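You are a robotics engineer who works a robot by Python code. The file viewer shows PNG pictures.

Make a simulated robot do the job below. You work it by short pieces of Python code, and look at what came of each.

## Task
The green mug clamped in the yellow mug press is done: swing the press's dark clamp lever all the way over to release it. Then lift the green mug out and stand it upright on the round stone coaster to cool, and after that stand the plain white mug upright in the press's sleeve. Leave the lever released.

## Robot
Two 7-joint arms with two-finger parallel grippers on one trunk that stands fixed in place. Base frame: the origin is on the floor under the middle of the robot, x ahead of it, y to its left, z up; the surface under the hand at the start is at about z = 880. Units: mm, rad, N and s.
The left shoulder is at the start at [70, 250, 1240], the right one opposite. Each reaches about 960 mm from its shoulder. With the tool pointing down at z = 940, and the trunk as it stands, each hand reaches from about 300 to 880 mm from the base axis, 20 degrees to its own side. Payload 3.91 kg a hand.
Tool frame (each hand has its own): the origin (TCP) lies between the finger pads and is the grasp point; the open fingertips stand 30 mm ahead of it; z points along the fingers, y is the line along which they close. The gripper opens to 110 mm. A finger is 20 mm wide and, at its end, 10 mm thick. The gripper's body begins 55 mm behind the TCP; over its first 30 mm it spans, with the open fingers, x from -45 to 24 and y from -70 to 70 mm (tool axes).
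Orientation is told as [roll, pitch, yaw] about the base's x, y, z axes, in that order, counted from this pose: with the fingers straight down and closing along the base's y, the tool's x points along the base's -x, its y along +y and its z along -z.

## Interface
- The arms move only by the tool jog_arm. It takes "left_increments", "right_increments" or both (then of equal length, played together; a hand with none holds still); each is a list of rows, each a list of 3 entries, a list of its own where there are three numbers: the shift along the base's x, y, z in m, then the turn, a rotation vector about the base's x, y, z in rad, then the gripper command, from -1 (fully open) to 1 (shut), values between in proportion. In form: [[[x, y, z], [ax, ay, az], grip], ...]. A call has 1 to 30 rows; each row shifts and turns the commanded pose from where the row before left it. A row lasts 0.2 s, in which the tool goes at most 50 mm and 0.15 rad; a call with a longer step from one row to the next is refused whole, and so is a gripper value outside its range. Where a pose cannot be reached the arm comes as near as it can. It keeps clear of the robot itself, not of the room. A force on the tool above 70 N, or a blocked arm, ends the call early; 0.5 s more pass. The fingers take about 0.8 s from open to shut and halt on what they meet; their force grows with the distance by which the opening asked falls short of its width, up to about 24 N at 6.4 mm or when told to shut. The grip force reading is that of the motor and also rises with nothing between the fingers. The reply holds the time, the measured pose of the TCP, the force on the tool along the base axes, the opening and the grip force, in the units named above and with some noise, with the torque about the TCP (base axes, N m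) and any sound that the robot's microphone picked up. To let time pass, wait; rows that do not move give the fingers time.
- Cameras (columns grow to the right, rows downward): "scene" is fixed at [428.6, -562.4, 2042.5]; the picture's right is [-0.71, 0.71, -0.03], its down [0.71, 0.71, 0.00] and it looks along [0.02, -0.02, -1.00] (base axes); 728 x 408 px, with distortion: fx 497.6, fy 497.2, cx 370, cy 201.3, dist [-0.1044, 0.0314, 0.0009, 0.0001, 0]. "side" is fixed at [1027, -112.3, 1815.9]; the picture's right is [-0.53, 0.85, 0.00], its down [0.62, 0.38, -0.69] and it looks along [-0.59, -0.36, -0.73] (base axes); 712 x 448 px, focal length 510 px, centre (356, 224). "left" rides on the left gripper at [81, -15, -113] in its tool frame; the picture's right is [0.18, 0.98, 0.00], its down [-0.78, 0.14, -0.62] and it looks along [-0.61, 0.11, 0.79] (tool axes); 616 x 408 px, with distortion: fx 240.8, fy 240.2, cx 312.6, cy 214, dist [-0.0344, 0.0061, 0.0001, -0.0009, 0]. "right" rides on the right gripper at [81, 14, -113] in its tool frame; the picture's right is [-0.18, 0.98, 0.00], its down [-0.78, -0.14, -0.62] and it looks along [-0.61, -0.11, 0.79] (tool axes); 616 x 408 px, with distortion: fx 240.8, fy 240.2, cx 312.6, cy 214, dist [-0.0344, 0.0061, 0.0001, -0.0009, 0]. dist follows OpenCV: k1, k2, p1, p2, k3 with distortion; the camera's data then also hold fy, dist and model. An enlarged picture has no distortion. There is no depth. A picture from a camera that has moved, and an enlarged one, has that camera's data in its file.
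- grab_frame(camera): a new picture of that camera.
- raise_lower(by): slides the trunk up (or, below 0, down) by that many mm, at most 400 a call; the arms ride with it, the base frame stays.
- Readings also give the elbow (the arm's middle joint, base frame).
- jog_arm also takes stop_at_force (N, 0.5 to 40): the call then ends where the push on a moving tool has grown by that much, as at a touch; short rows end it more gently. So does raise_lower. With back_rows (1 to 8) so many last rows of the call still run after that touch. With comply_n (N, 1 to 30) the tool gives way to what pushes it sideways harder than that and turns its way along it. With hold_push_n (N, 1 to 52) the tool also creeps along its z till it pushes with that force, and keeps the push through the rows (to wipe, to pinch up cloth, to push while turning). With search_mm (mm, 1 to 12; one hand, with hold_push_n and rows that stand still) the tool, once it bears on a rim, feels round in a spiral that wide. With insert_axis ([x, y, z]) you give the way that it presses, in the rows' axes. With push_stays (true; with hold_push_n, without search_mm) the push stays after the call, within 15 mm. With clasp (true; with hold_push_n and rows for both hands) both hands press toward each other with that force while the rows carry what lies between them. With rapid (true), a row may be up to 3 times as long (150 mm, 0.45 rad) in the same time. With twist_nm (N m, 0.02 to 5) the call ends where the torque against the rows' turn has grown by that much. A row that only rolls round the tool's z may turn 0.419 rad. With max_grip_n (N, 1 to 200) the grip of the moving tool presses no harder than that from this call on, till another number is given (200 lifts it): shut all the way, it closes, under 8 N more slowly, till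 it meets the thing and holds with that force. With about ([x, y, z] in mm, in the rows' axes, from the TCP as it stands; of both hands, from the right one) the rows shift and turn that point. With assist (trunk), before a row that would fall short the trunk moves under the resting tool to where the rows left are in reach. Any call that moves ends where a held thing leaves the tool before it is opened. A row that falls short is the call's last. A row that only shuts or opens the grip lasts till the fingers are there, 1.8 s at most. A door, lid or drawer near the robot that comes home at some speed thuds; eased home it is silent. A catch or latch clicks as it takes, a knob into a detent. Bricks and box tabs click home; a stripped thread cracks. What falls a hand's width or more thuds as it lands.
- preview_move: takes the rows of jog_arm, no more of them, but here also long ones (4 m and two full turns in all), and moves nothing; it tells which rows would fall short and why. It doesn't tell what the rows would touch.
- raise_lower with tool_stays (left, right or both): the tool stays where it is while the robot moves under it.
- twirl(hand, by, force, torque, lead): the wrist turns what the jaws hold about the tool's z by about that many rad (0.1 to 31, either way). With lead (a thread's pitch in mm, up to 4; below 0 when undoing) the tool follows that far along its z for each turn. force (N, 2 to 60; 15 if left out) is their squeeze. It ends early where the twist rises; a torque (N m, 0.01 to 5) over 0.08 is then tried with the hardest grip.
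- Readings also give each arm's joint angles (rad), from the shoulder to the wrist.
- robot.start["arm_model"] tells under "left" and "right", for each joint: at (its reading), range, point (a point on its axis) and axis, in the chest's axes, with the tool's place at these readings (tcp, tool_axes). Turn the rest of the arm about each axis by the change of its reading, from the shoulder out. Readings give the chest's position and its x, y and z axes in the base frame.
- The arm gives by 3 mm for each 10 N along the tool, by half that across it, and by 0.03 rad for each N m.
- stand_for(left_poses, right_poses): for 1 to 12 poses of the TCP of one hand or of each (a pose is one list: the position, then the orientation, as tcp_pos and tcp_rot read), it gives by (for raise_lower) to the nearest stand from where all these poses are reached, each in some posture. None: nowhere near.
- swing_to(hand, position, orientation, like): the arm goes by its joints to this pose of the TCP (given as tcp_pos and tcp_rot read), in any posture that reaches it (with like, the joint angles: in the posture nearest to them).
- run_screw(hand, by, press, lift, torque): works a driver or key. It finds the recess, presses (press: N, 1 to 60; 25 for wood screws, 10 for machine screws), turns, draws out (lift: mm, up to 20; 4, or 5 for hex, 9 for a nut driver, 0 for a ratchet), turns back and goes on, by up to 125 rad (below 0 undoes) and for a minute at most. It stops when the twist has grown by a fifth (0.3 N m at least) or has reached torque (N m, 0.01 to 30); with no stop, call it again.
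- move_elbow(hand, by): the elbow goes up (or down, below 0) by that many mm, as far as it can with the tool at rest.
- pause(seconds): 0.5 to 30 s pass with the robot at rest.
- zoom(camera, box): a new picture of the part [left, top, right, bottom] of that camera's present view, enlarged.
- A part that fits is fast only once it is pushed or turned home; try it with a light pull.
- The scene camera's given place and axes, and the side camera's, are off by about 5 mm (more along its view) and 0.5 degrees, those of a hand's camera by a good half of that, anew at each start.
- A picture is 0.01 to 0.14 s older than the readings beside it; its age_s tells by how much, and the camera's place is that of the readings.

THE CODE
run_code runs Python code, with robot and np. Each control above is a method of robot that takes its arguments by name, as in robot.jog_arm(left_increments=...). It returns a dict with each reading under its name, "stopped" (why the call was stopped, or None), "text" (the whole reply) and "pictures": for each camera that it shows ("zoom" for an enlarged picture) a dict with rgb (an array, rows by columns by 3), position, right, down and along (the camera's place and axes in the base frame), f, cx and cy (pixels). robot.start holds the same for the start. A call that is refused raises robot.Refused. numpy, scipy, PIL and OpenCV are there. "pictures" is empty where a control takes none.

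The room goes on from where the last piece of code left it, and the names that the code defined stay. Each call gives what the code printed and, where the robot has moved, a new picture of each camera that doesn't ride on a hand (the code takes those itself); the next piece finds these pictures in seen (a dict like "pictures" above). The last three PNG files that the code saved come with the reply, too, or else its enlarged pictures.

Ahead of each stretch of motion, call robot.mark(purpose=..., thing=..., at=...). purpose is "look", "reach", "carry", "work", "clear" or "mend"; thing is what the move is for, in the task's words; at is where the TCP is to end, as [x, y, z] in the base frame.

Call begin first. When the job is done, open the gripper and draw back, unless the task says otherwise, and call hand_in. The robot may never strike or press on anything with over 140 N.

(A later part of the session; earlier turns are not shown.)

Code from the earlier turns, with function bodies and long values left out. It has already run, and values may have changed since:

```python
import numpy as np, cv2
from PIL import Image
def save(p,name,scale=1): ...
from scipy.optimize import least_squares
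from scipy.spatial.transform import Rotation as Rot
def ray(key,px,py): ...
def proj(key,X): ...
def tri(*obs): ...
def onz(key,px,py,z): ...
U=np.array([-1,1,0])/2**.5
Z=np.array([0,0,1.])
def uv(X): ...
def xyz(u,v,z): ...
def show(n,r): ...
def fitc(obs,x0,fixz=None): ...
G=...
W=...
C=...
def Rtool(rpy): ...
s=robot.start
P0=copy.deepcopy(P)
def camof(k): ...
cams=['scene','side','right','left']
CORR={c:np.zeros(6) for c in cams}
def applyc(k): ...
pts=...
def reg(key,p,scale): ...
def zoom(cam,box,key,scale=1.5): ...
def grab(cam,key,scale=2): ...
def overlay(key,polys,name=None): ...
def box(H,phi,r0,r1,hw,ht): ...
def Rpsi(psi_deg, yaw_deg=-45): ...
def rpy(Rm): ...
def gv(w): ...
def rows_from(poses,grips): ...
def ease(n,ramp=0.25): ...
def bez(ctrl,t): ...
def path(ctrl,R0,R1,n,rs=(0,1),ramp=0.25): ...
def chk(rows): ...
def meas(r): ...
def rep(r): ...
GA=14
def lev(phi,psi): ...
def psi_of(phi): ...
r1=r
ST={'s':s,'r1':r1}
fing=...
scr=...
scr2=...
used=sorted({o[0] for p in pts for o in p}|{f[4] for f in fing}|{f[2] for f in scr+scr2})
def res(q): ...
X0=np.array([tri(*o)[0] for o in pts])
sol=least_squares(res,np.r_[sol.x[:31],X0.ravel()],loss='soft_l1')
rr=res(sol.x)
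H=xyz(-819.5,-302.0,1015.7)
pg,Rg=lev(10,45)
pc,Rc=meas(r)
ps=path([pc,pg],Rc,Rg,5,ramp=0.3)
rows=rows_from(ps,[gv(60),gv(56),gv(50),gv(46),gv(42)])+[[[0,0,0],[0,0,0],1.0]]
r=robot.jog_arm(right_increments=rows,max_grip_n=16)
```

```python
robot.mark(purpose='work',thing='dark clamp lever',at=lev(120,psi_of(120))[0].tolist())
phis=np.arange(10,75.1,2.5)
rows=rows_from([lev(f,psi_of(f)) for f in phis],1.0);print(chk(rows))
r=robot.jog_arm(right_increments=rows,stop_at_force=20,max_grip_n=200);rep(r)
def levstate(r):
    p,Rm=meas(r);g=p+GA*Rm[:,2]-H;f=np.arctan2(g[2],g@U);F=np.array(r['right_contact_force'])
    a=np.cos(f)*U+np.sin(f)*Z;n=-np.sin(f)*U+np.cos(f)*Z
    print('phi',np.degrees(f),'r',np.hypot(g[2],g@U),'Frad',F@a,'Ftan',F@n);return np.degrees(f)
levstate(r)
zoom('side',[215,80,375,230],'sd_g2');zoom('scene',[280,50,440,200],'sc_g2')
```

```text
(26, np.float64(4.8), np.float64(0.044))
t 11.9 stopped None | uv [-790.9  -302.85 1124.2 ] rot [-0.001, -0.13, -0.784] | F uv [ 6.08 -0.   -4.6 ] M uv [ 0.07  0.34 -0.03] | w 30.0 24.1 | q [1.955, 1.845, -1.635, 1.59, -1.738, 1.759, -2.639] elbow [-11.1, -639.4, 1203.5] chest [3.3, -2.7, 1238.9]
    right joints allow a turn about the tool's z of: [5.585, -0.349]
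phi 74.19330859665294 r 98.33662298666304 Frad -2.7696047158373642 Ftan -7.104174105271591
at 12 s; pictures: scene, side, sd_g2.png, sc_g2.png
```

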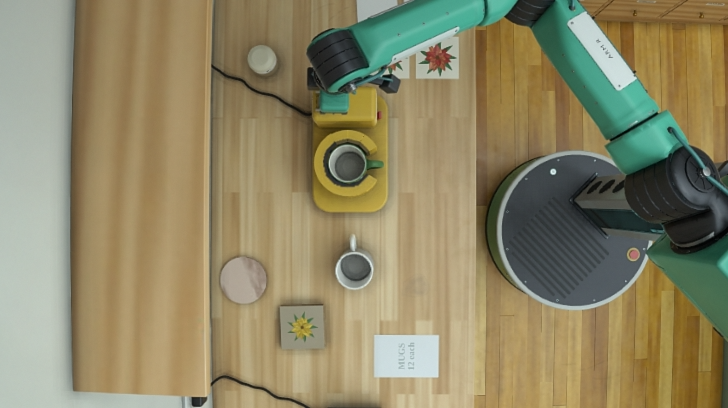

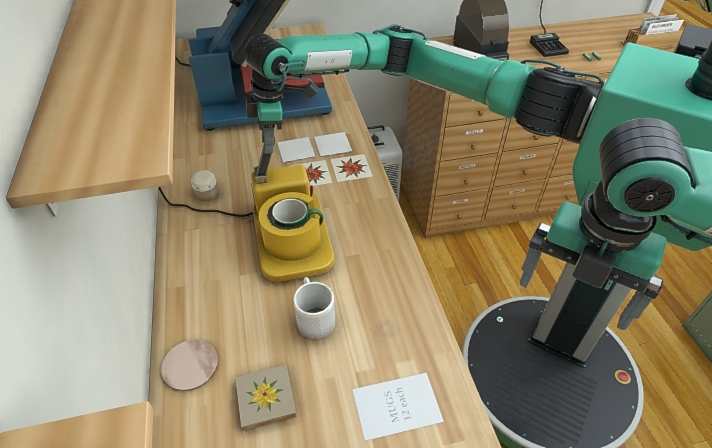

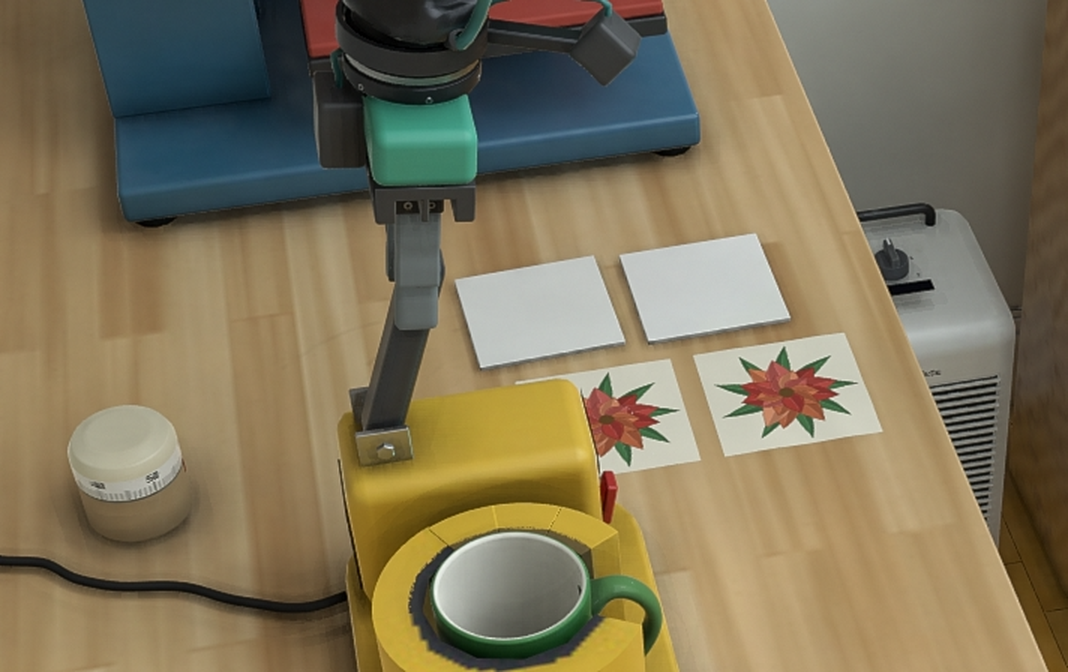

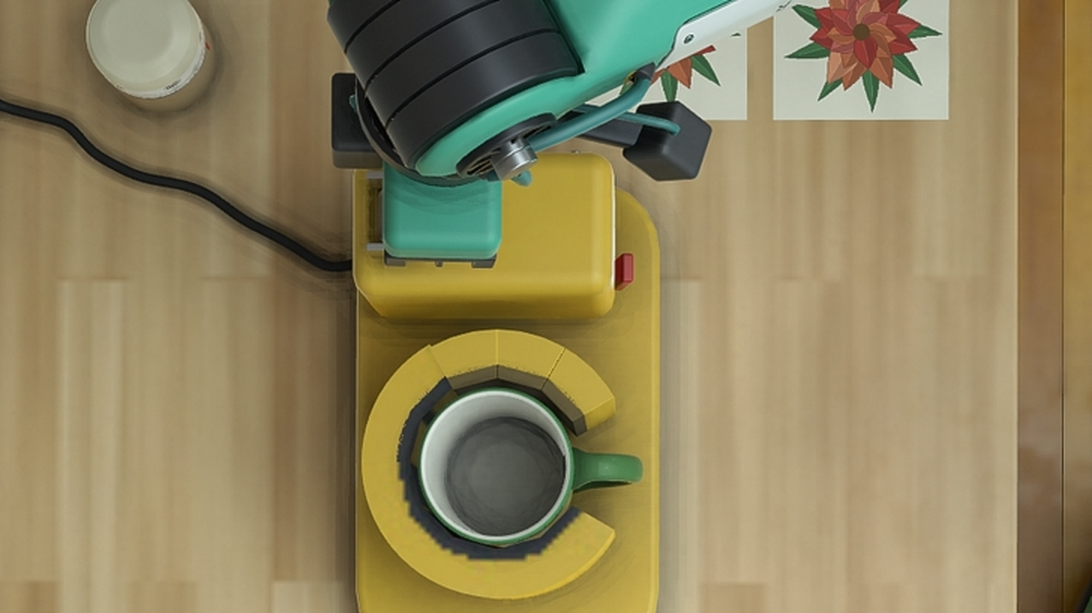

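```python
phis=np.arange(75,150.1,2.5)
rows=rows_from([lev(f,psi_of(f)) for f in phis],1.0);print(chk(rows))
r=robot.jog_arm(right_increments=rows,stop_at_force=9);rep(r)
phi=levstate(r)
zoom('side',[195,80,355,230],'sd_g3');zoom('scene',[260,50,420,200],'sc_g3')
```

```text
(30, np.float64(4.4), np.float64(0.006))
t 15.0 stopped stopped in row 13 (right hand): the force on the tool changed by as much as was asked; the commanded pose now lies on the row's line, as far along as the tool got | uv [-835.16 -303.42 1128.7 ] rot [0.001, -0.095, -0.785] | F uv [8.49 1.98 0.2 ] M uv [ 0.04 -0.09 -0.05] | w 30.1 24.3 | q [1.92, 1.723, -1.635, 1.382, -1.719, 1.747, -2.719] elbow [31.8, -646.2, 1225.5] chest [2.6, -2.4, 1241.1]
    right joints allow a turn about the tool's z of: [5.585, -0.175]
    stopped in row 13 (right hand): the force on the tool changed by as much as was asked; the commanded pose now lies on the row's line, as far along as the tool got
phi 99.73295081831687 r 100.5098320037714 Frad -1.2373683980807786 Ftan -8.396958940439747
at 15 s; pictures: scene, side, sd_g3.png, sc_g3.png
```

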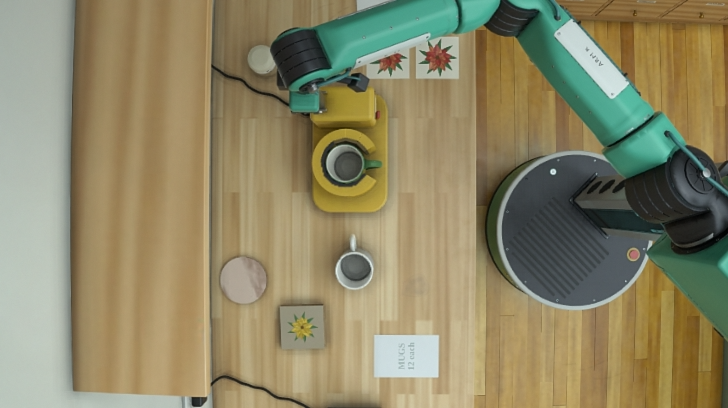

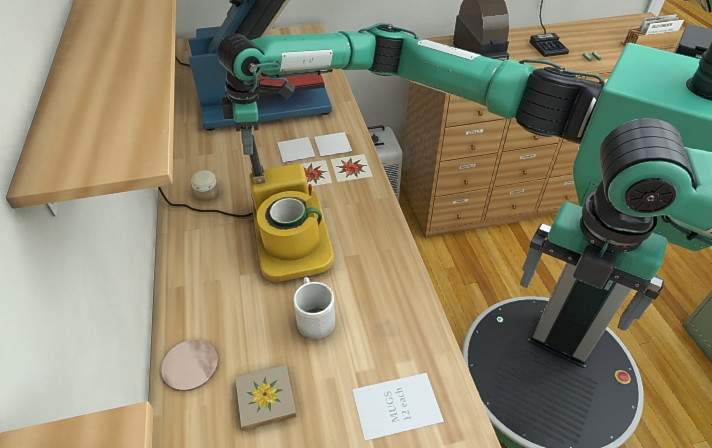

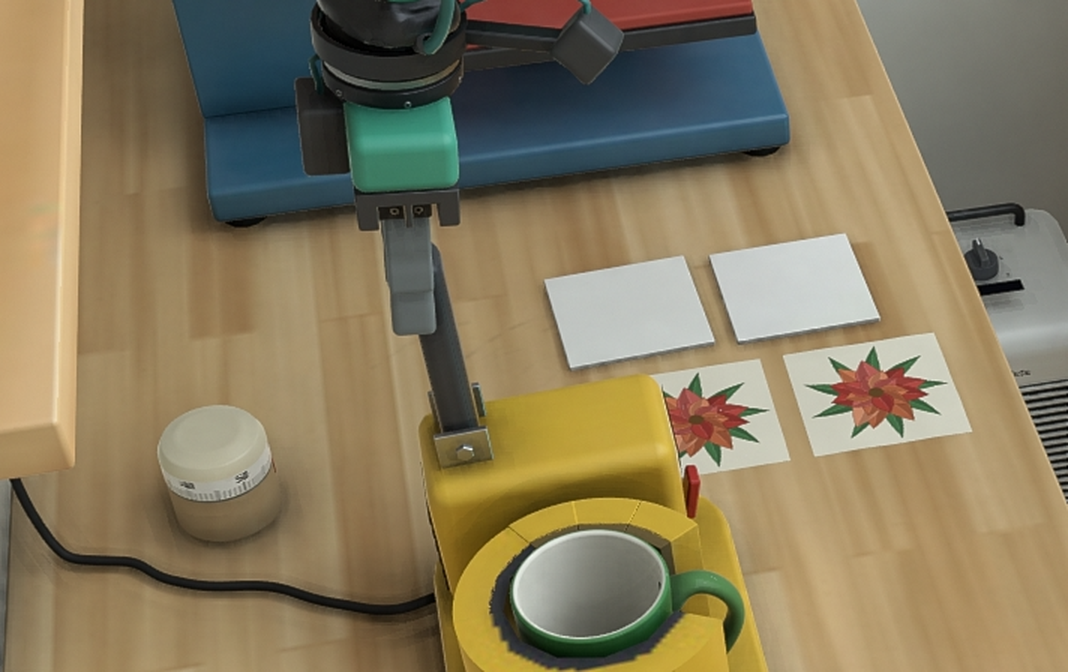

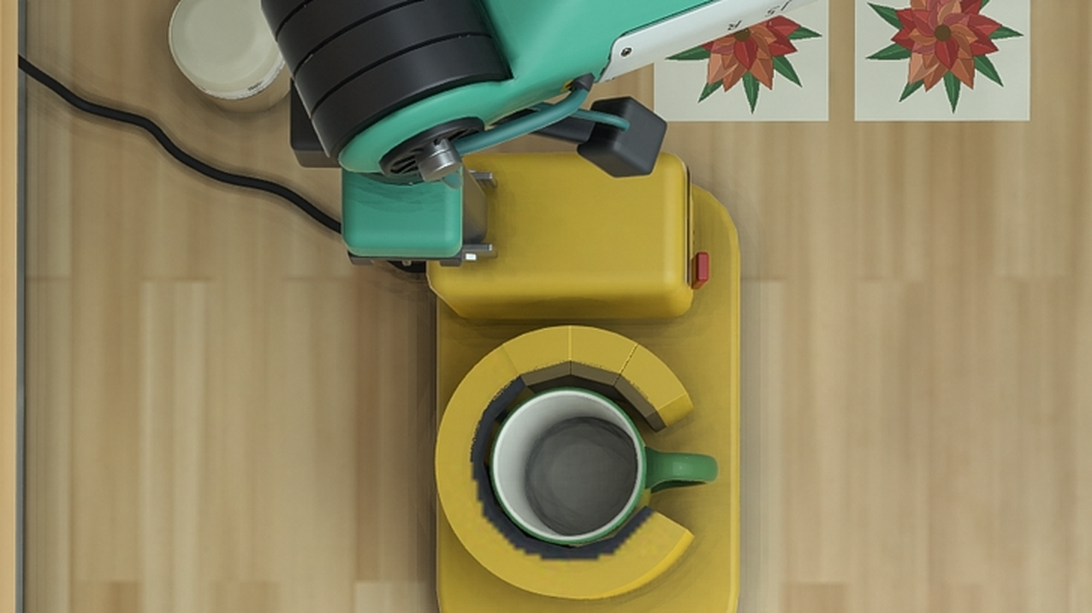

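```python
zoom('side',[240,180,350,290],'sd_m3');zoom('scene',[295,110,410,220],'sc_m3')
zoom('side',[220,105,320,195],'sd_l3')
print(proj('sd_g3',xyz(-819.45,-280.6,1016)))
show('bolt',tri(('sc_g3',470,257),('sd_g3',465,452)))
show('sleeve corner',tri(('sc_g3',694,535),('sd_g3',724,620)))
for k in ('sd_m3','sc_m3'):
    print(k,proj(k,xyz(-708.26,-144.84,996.07)))
old=s['pictures']['side']['rgb'][150:290,235:345];new=seen['side']['rgb'][150:290,235:345]
Image.fromarray(np.hstack([old,new])).resize((1320,840),Image.LANCZOS).save('cmp.png')
```

```text
[[474.93 451.26]]
bolt [ 383.72 -781.8  1015.66] uv [-824.15 -281.48 1015.66] [0.4, 0.4]
sleeve corner [ 402.17 -603.08 1002.85] uv [-710.82 -142.07 1002.85] [1.5, 1.5]
sd_m3 [[681.43 240.66]]
sc_m3 [[680.88 387.68]]
at 15 s; pictures: sc_m3.png, sd_l3.png, cmp.png
```

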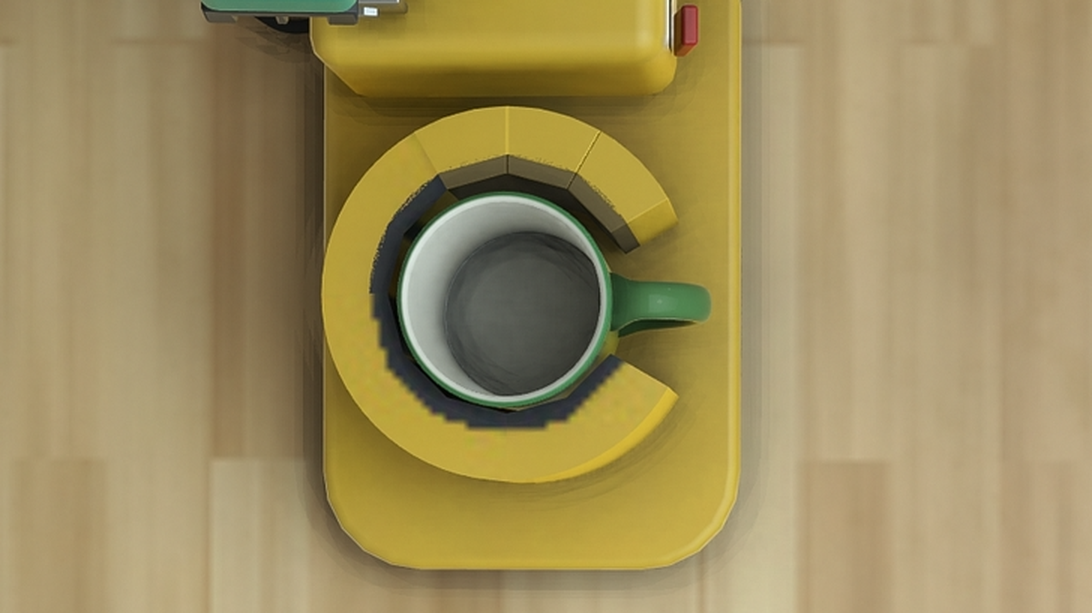

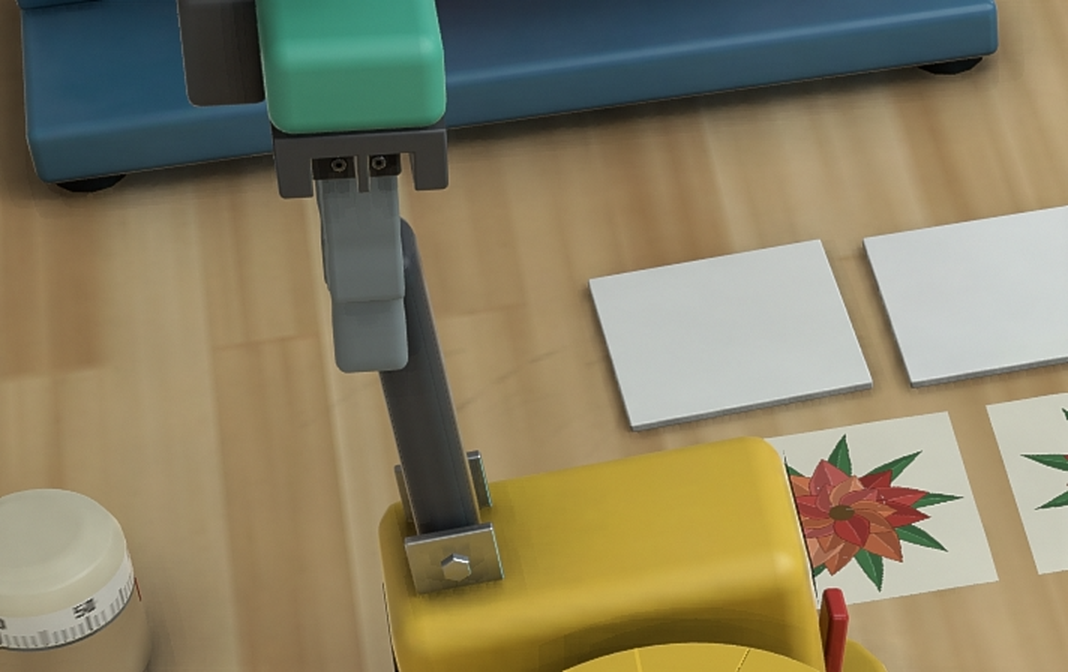

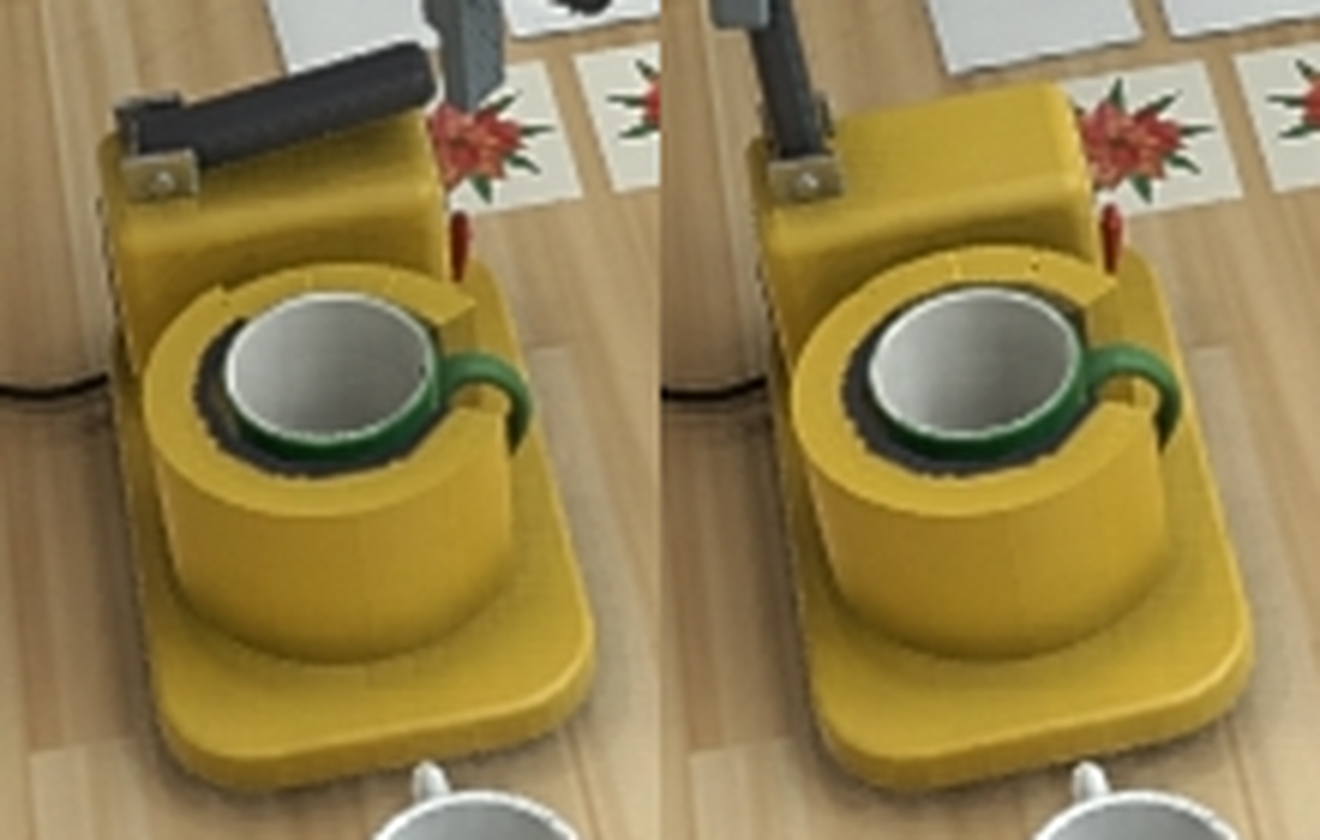

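```python
pc,Rc=meas(r)
piv=xyz(-840,-302,881)
def rotabout(p,Rm,piv,axis,a):
    Q=Rot.from_rotvec(axis*a).as_matrix();return piv+Q@(p-piv),Q@Rm
ax=np.cross(Z,U)
ps=[rotabout(pc,Rc,piv,ax,np.radians(2.0)*e) for e in ease(4,0.3)]
print(uv(ps[-1][0]-pc))
robot.mark(purpose='mend',thing='mug press, leaning at the lever stop',at=ps[-1][0].tolist())
r=robot.jog_arm(right_increments=rows_from(ps,1.0));rep(r);levstate(r)
zoom('side',[220,105,320,195],'sd_l4');zoom('scene',[295,110,410,220],'sc_m4')
print(proj('sd_l4',xyz(-819.45,-280.6,1016)),proj('sc_m4',xyz(-708.26,-144.84,996.07)))
```

```text
[ 8.64  0.   -0.32]
t 15.9 stopped None | uv [-825.9  -302.78 1128.4 ] rot [0.001, -0.135, -0.785] | F uv [9.76 0.99 3.3 ] M uv [0.03 0.16 0.  ] | w 30.1 23.7 | q [1.92, 1.761, -1.627, 1.449, -1.735, 1.723, -2.695] elbow [18.4, -647.5, 1220.8] chest [2.1, -2.1, 1241.1]
    right joints allow a turn about the tool's z of: [5.585, -0.175]
phi 94.79206131173652 r 99.17405679129133 Frad 2.473277420264177 Ftan -9.999644933816969
[[472.81 565.29]] [[680.88 387.68]]
at 16 s; pictures: scene, side, sd_l4.png, sc_m4.png
```

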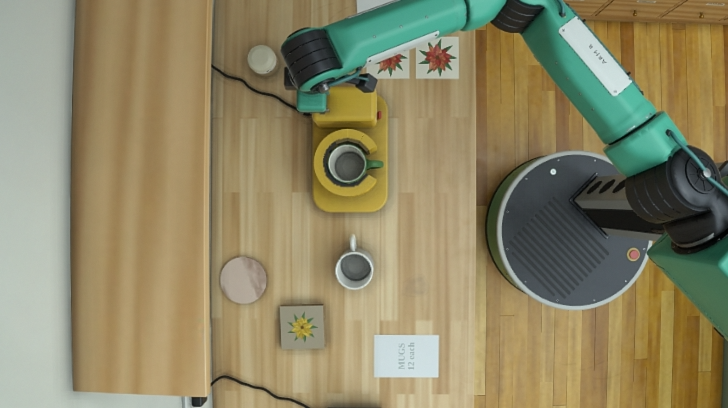

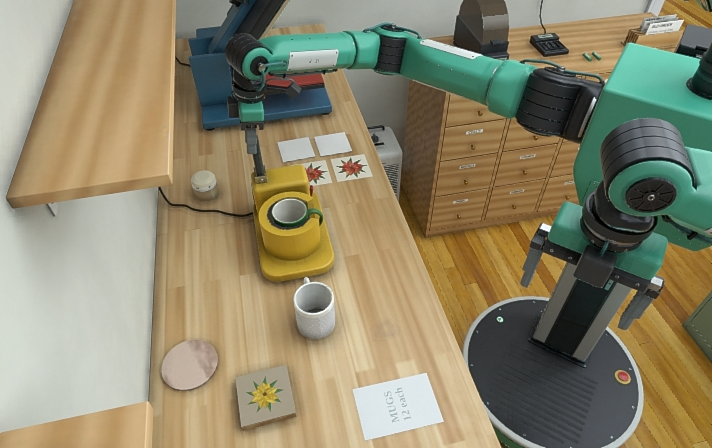

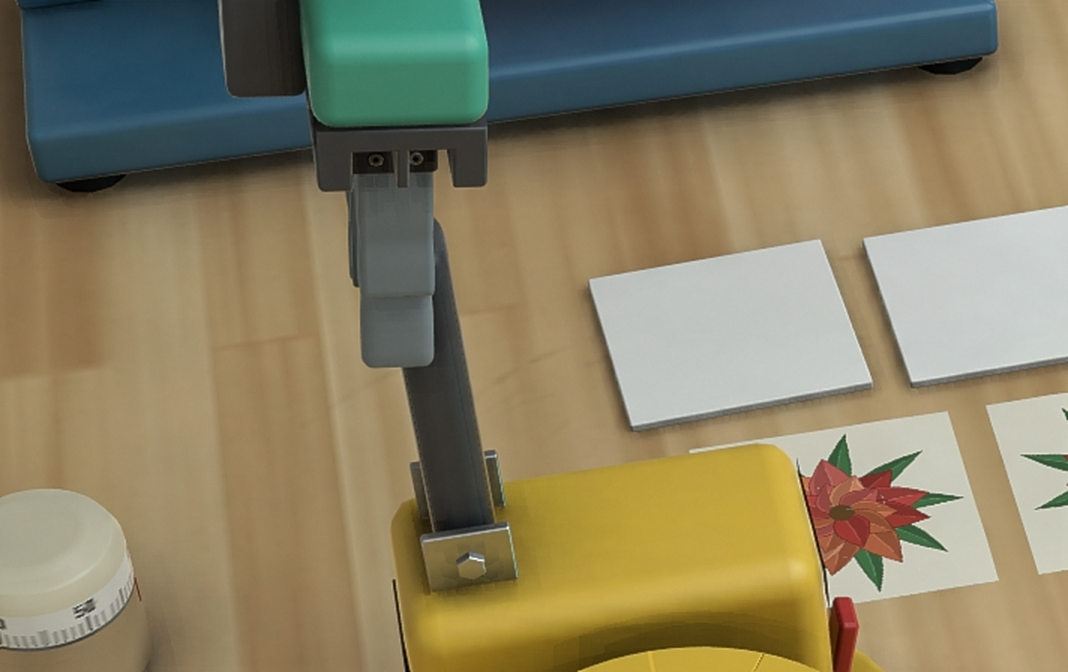

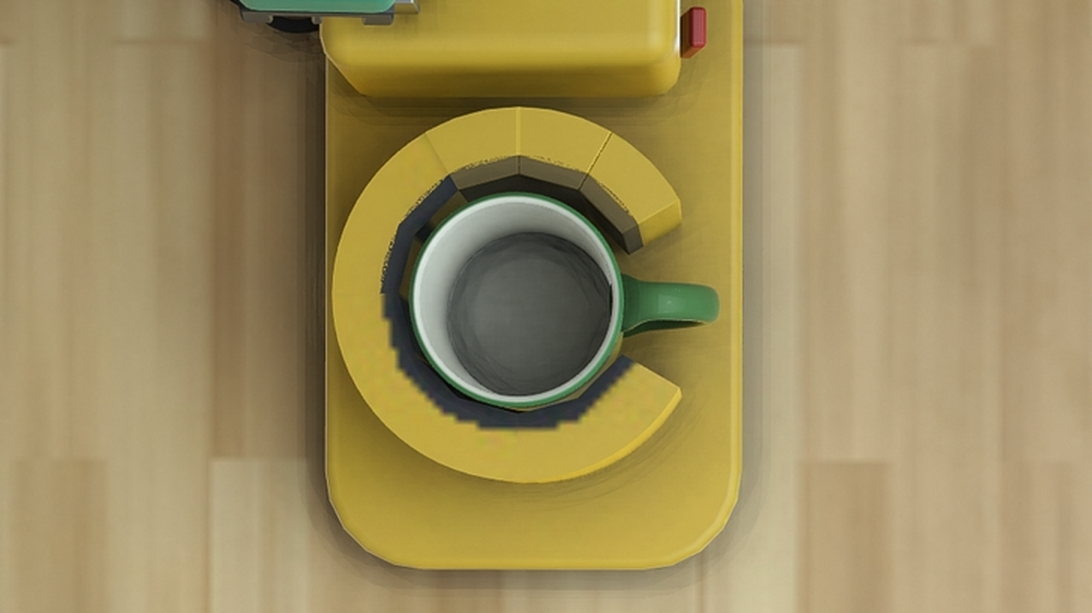

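```python
G4={'sc_m4':[(409,300),(516,191),(624,300),(516,408),(440,223),(592,223),(440,376),(592,376)]}
f=fitc(G4,[430,-650,1000,40],fixz=1007.5);gm=uv(np.r_[f[0][:2],1007.5]);print(gm,f[0][3])
Rg=Rpsi(65)
def grasp_pose(gm,zc=997.8,du=4): return xyz(gm[0]+du,gm[1],zc)-Rg@np.array([10,0,30.])
pg=grasp_pose(gm);pre=pg+Z*32+U*6;print(uv(pg),uv(pre))
pc,Rc=meas(r)
robot.mark(purpose='clear',thing='dark clamp lever',at=(pc+U*45).tolist())
ps=path([pc,pc+U*95+Z*5,pre+Z*75+U*10,pre],Rc,Rg,12,rs=(0.1,0.9))
rows=[[[0,0,0],[0,0,0],gv(56)]]+rows_from(ps,[gv(w) for w in (60,66,74,82,90,98,100,100,100,100,100,100)])
for p,Rm in ps: print(uv(p),uv(p+Rm@np.array([-10,-50,30])))
print(chk(rows),robot.preview_move(right_increments=rows)['text'])
```

```text
[-769.43 -176.57 1007.5 ] 39.97120052060003
[-761.81 -176.57 1029.22] [-755.81 -176.57 1061.22]
[-825.9  -302.78 1128.4 ] [-839.87 -352.75 1099.97]
[-822.1  -302.71 1128.6 ] [-836.08 -352.68 1100.17]
[-810.78 -301.61 1129.22] [-824.75 -351.57 1100.79]
[-792.61 -296.26 1130.14] [-807.29 -346.23 1102.08]
[-773.88 -283.47 1130.57] [-789.71 -333.44 1103.14]
[-760.5  -265.15 1129.39] [-777.47 -315.13 1102.66]
[-752.54 -244.13 1125.88] [-770.61 -294.11 1099.89]
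[-748.93 -222.62 1119.36] [-768.06 -272.61 1094.15]
[-748.66 -202.46 1108.82] [-768.82 -252.45 1084.44]
[-750.85 -186.27 1093.09] [-772.01 -236.26 1069.58]
[-753.64 -178.4  1076.11] [-775.38 -228.4  1053.15]
[-755.3  -176.68 1064.98] [-777.04 -226.68 1042.02]
[-755.81 -176.57 1061.22] [-777.55 -226.57 1038.25]
(13, np.float64(22.8), np.float64(0.042)) every row is in reach
at 16 s; pictures: scene, side
```

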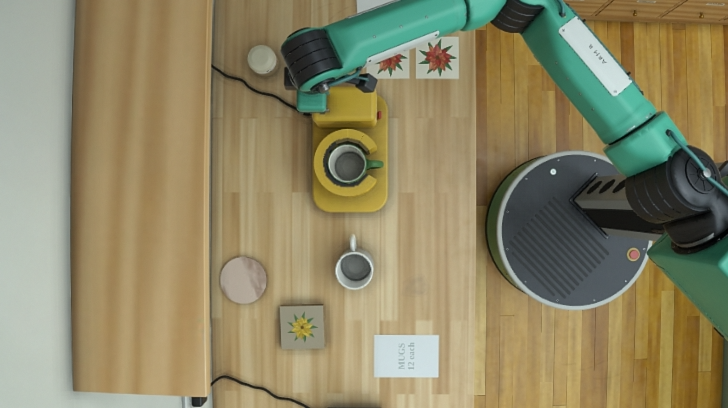

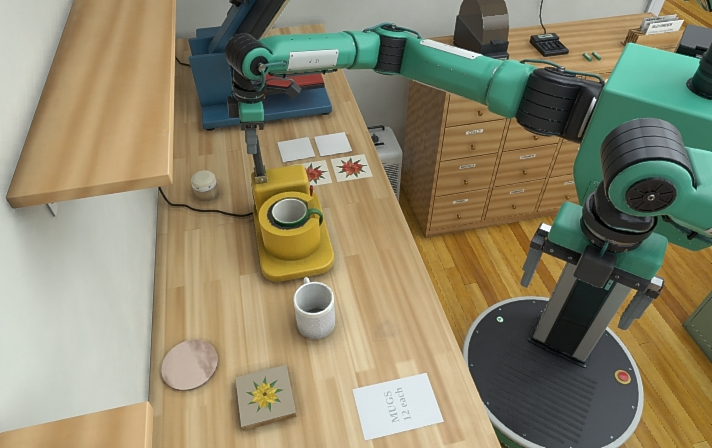

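```python
robot.mark(purpose='clear',thing='dark clamp lever',at=pc.tolist())
r=robot.jog_arm(right_increments=rows[:1])
robot.mark(purpose='reach',thing='green mug',at=pg.tolist())
r=robot.jog_arm(right_increments=rows[1:]);rep(r);r2=r;print(uv(pre))
def circ(c,rad,n=48): return [np.array(c)+rad*np.array([np.cos(a),np.sin(a),0]) for a in np.linspace(0,2*np.pi,n+1)]
grab('right','r2');zoom('right',[190,70,440,250],'r2z');zoom('side',[230,115,370,250],'sd_2')
overlay('r2z',[(circ(xyz(*gm),40),'red'),([xyz(-708.26,-144.84,996.07)],'cyan'),([xyz(-708.7,-212.8,996.3)],'cyan')])
```

```text
t 20.2 stopped None | uv [-758.65 -178.26 1060.1 ] rot [-0.003, -0.441, -0.782] | F uv [-0.07  0.21  1.3 ] M uv [ 0.01  0.01 -0.01] | w 99.7 0.0 | q [1.826, 1.85, -1.777, 2.0, -1.979, 1.377, -2.178] elbow [-16.7, -641.5, 1209.3] chest [3.8, -3.1, 1239.2]
    right joints allow a turn about the tool's z of: [5.236, -0.873]
[-755.81 -176.57 1061.22]
at 20 s; pictures: scene, side, r2z.png, sd_2.png, r2z_o.png
```

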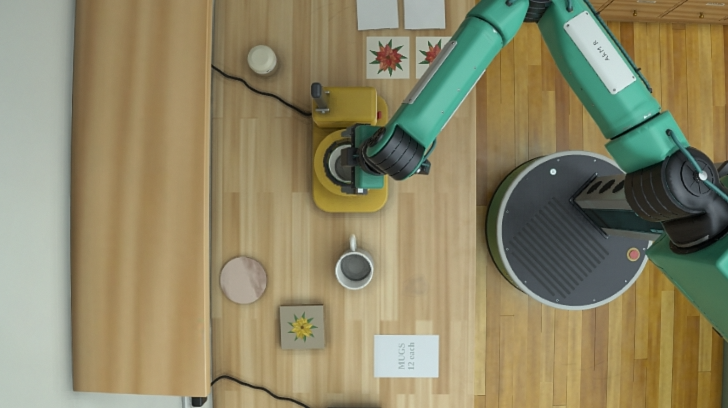

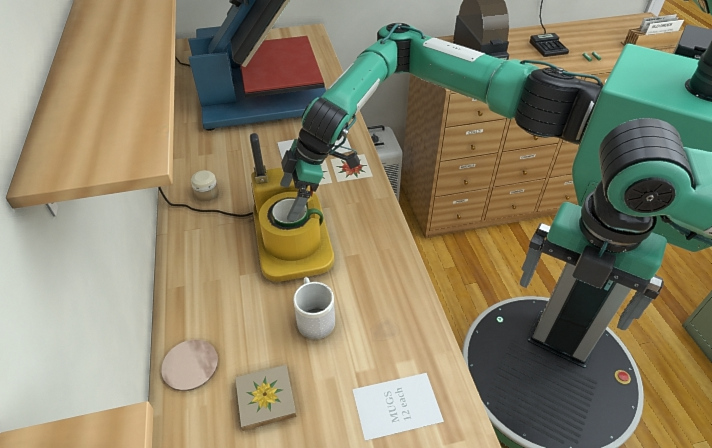

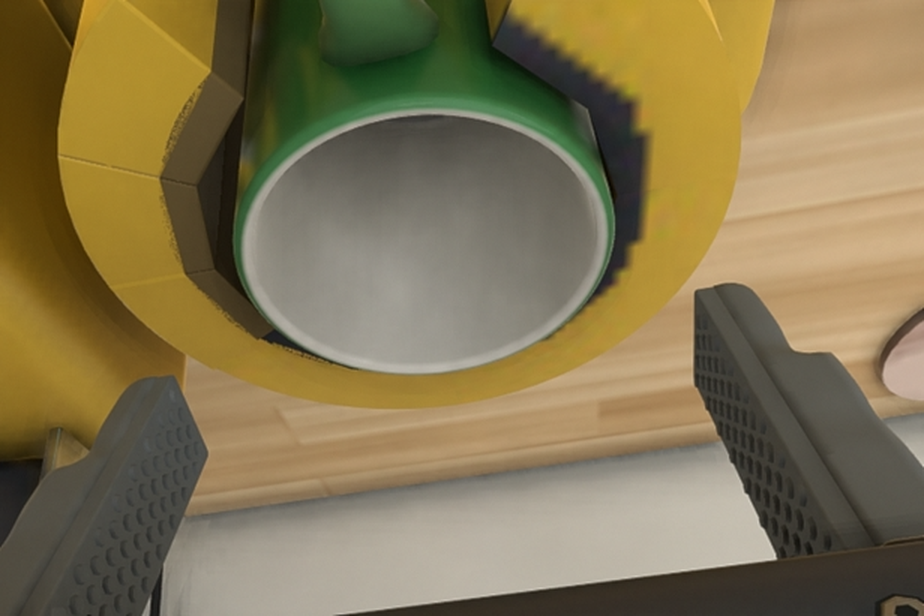

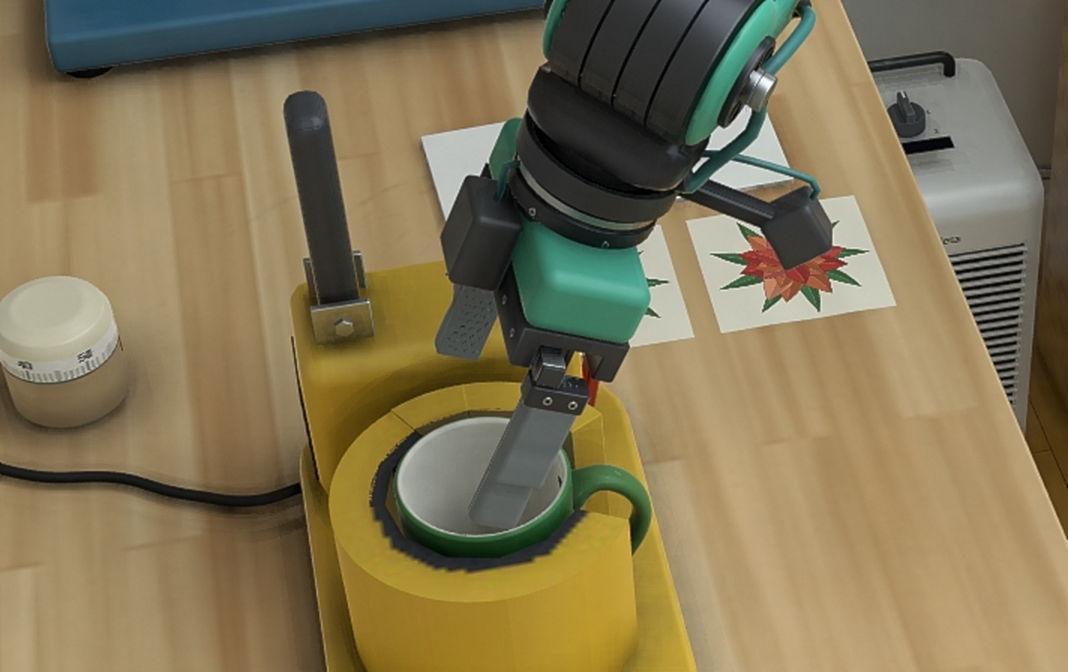

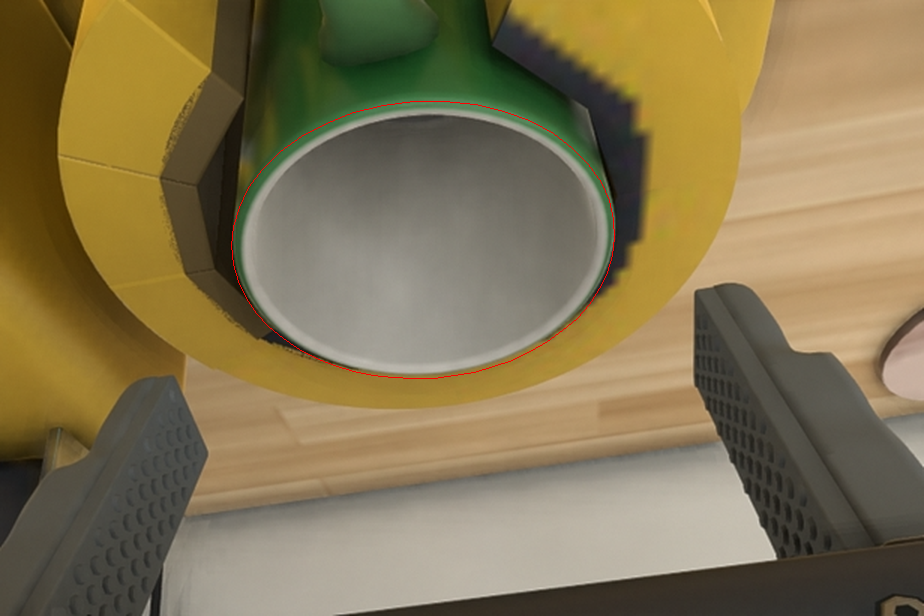

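```python
pg=grasp_pose(gm,997.3,4)
pc,Rc=meas(r)
ps=path([pc,pg],Rc,Rg,7,ramp=0.3)
r=robot.jog_arm(right_increments=rows_from(ps,[gv(w) for w in(100,100,100,98,95,92,92)]),stop_at_force=4);rep(r);print(uv(pg))
p,Rm=meas(r);print('corners',[uv(p+Rm@np.array([a,b,30])) for a in(-10,10) for b in(-45,45)])
zoom('right',[190,110,440,290],'r3z');zoom('side',[250,185,330,250],'sd_3')
```

```text
t 22.2 stopped None | uv [-762.47 -175.86 1028.5 ] rot [0.0, -0.435, -0.789] | F uv [ 0.92 -0.21 -0.9 ] M uv [-0.02 -0.04 -0.03] | w 92.0 0.1 | q [1.864, 1.845, -1.908, 1.983, -2.026, 1.3, -2.149] elbow [-13.2, -640.4, 1212.9] chest [4.2, -2.7, 1243.2]
    right joints allow a turn about the tool's z of: [5.236, -0.873]
[-761.81 -176.57 1028.72]
corners [array([-784.02, -220.94, 1005.51]), array([-784.35, -130.94, 1005.51]), array([-765.88, -220.87,  997.08]), array([-766.21, -130.87,  997.08])]
at 22 s; pictures: scene, side, r3z.png, sd_3.png
```

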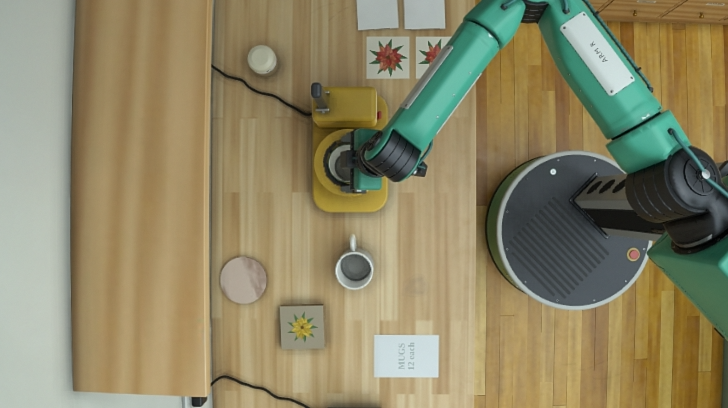

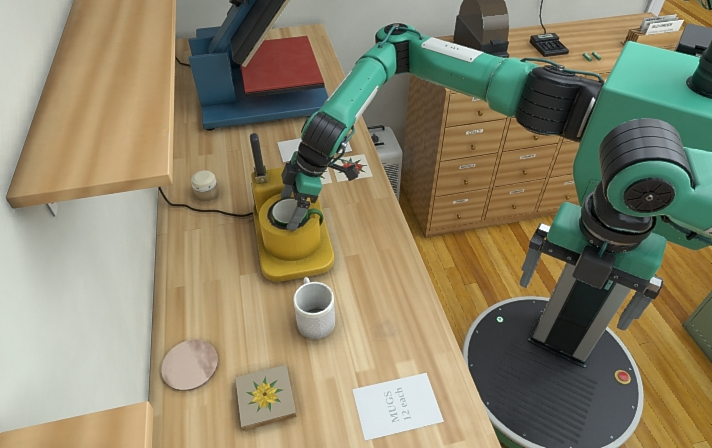

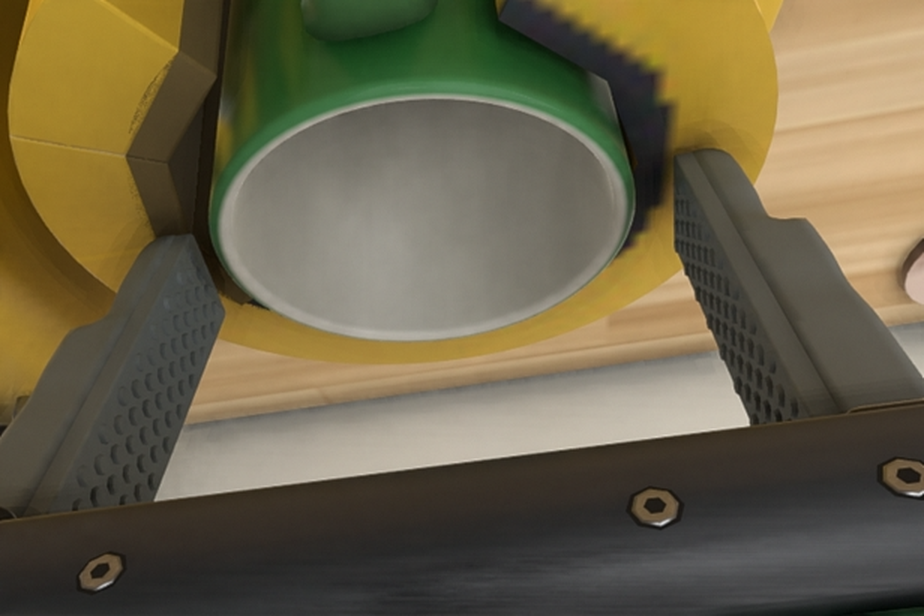

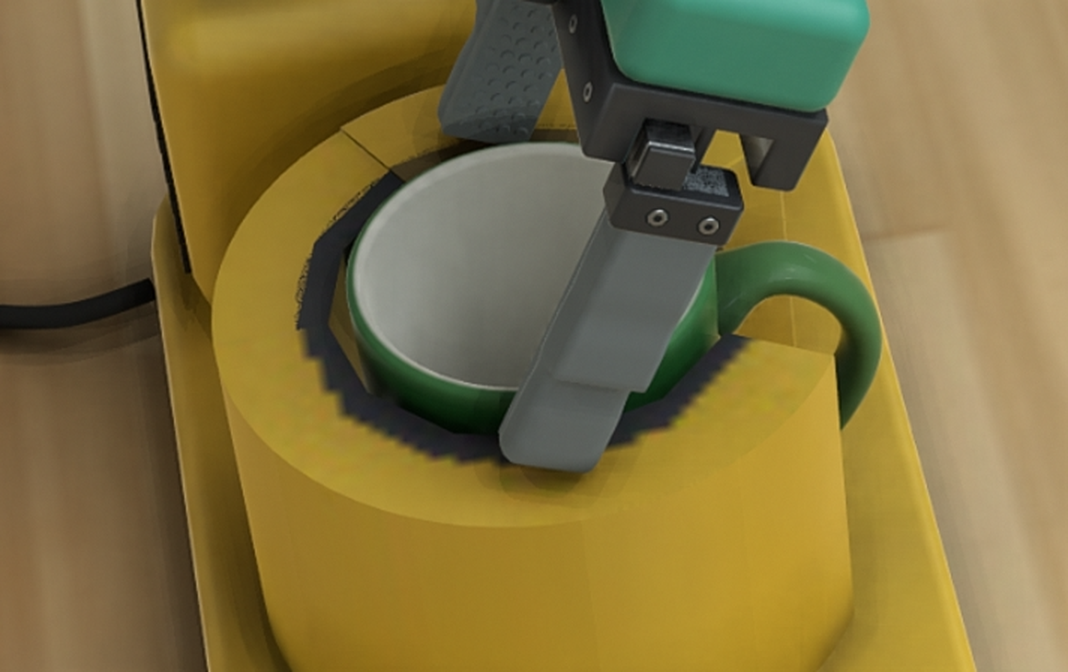

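```python
p,Rm=meas(r)
def fingers(r,tz=30):
    p,Rm=meas(r);w=r['right_grip_width']/2
    return [([p+Rm@np.array([a,sd*w,c]) for a,c in((-10,0),(-10,tz),(10,tz),(10,0))],'cyan') for sd in(-1,1)]
sl=xyz(-769.3,-178.5,996.2)
pl=fingers(r)+[(circ(xyz(*gm),40),'red'),(circ(sl,70),'blue')]
zoom('side',[265,185,320,240],'sd_3b')
overlay('sd_3b',pl);overlay('r3z',pl)
```

```text
at 22 s; pictures: sd_3b.png, sd_3b_o.png, r3z_o.png
```

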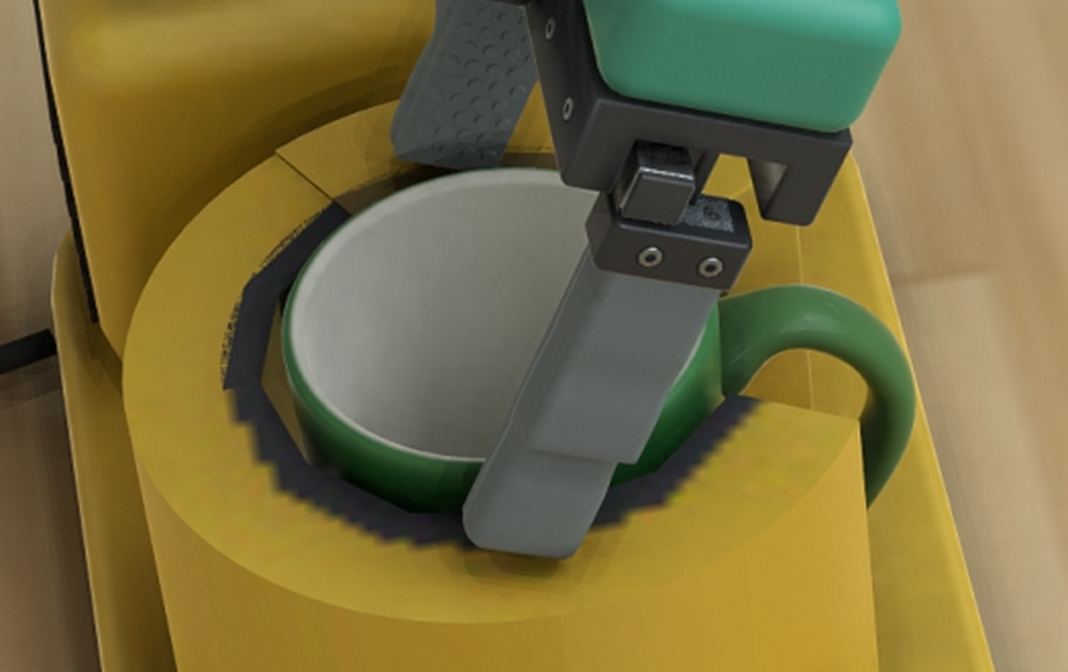

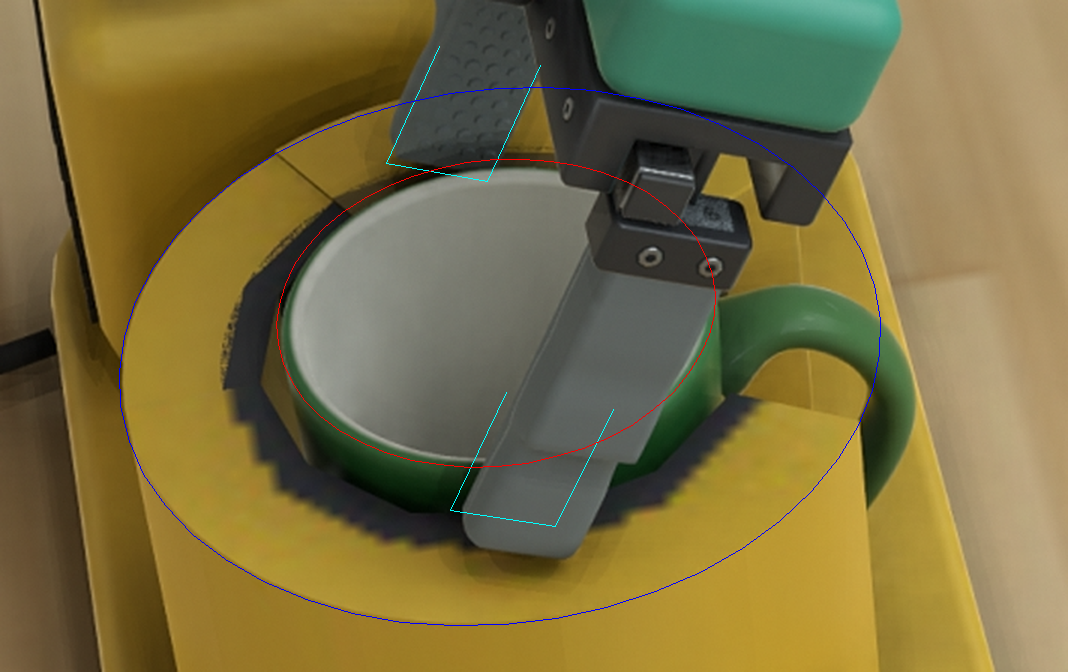

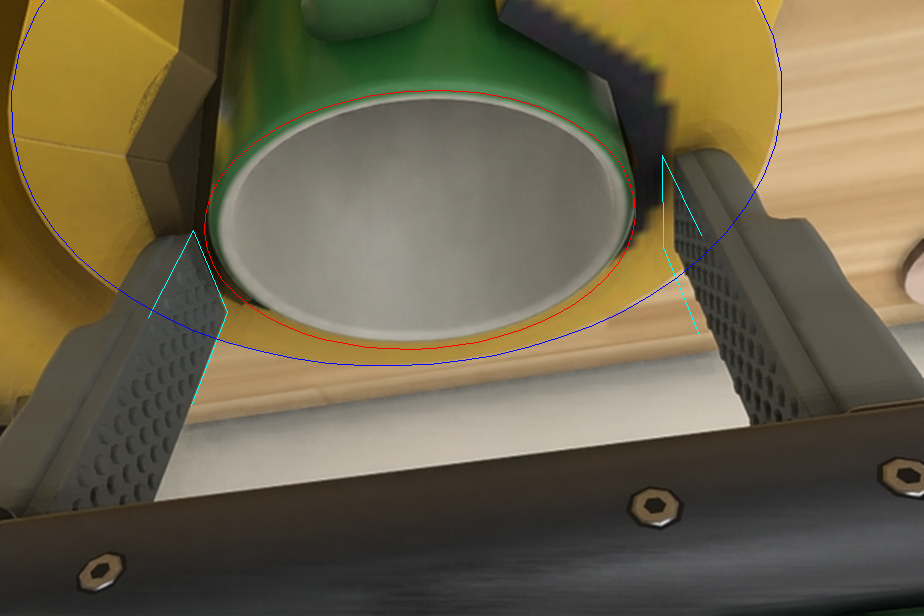

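```python
d=xyz(0,-0.6,-2.0)/1000
r=robot.jog_arm(right_increments=[[(d/2).tolist(),[0,0,0],gv(92)]]*2,stop_at_force=2.5);rep(r)
r=robot.jog_arm(right_increments=[[[0,0,0],[0,0,0],1.0]]);rep(r);r4=r
zoom('right',[190,110,440,290],'r4z');zoom('side',[265,185,320,240],'sd_4')
```

```text
t 22.7 stopped None | uv [-762.97 -175.79 1028.1 ] rot [0.002, -0.438, -0.789] | F uv [-0.14 -0.85  2.  ] M uv [ 0.11 -0.02  0.01] | w 92.0 0.3 | q [1.864, 1.845, -1.908, 1.981, -2.028, 1.299, -2.147] elbow [-13.2, -640.4, 1212.9] chest [4.0, -2.5, 1243.2]
    right joints allow a turn about the tool's z of: [5.236, -0.873]
t 23.7 stopped None | uv [-762.05 -176.71 1027.  ] rot [-0.002, -0.433, -0.791] | F uv [ 1.48 -1.63  3.7 ] M uv [ 0.06 -0.04 -0.01] | w 77.6 24.1 | q [1.861, 1.843, -1.908, 1.981, -2.03, 1.299, -2.147] elbow [-13.2, -642.6, 1211.0] chest [2.6, -2.8, 1244.3]
    right joints allow a turn about the tool's z of: [5.236, -0.873]
at 24 s; pictures: scene, side, r4z.png, sd_4.png
```

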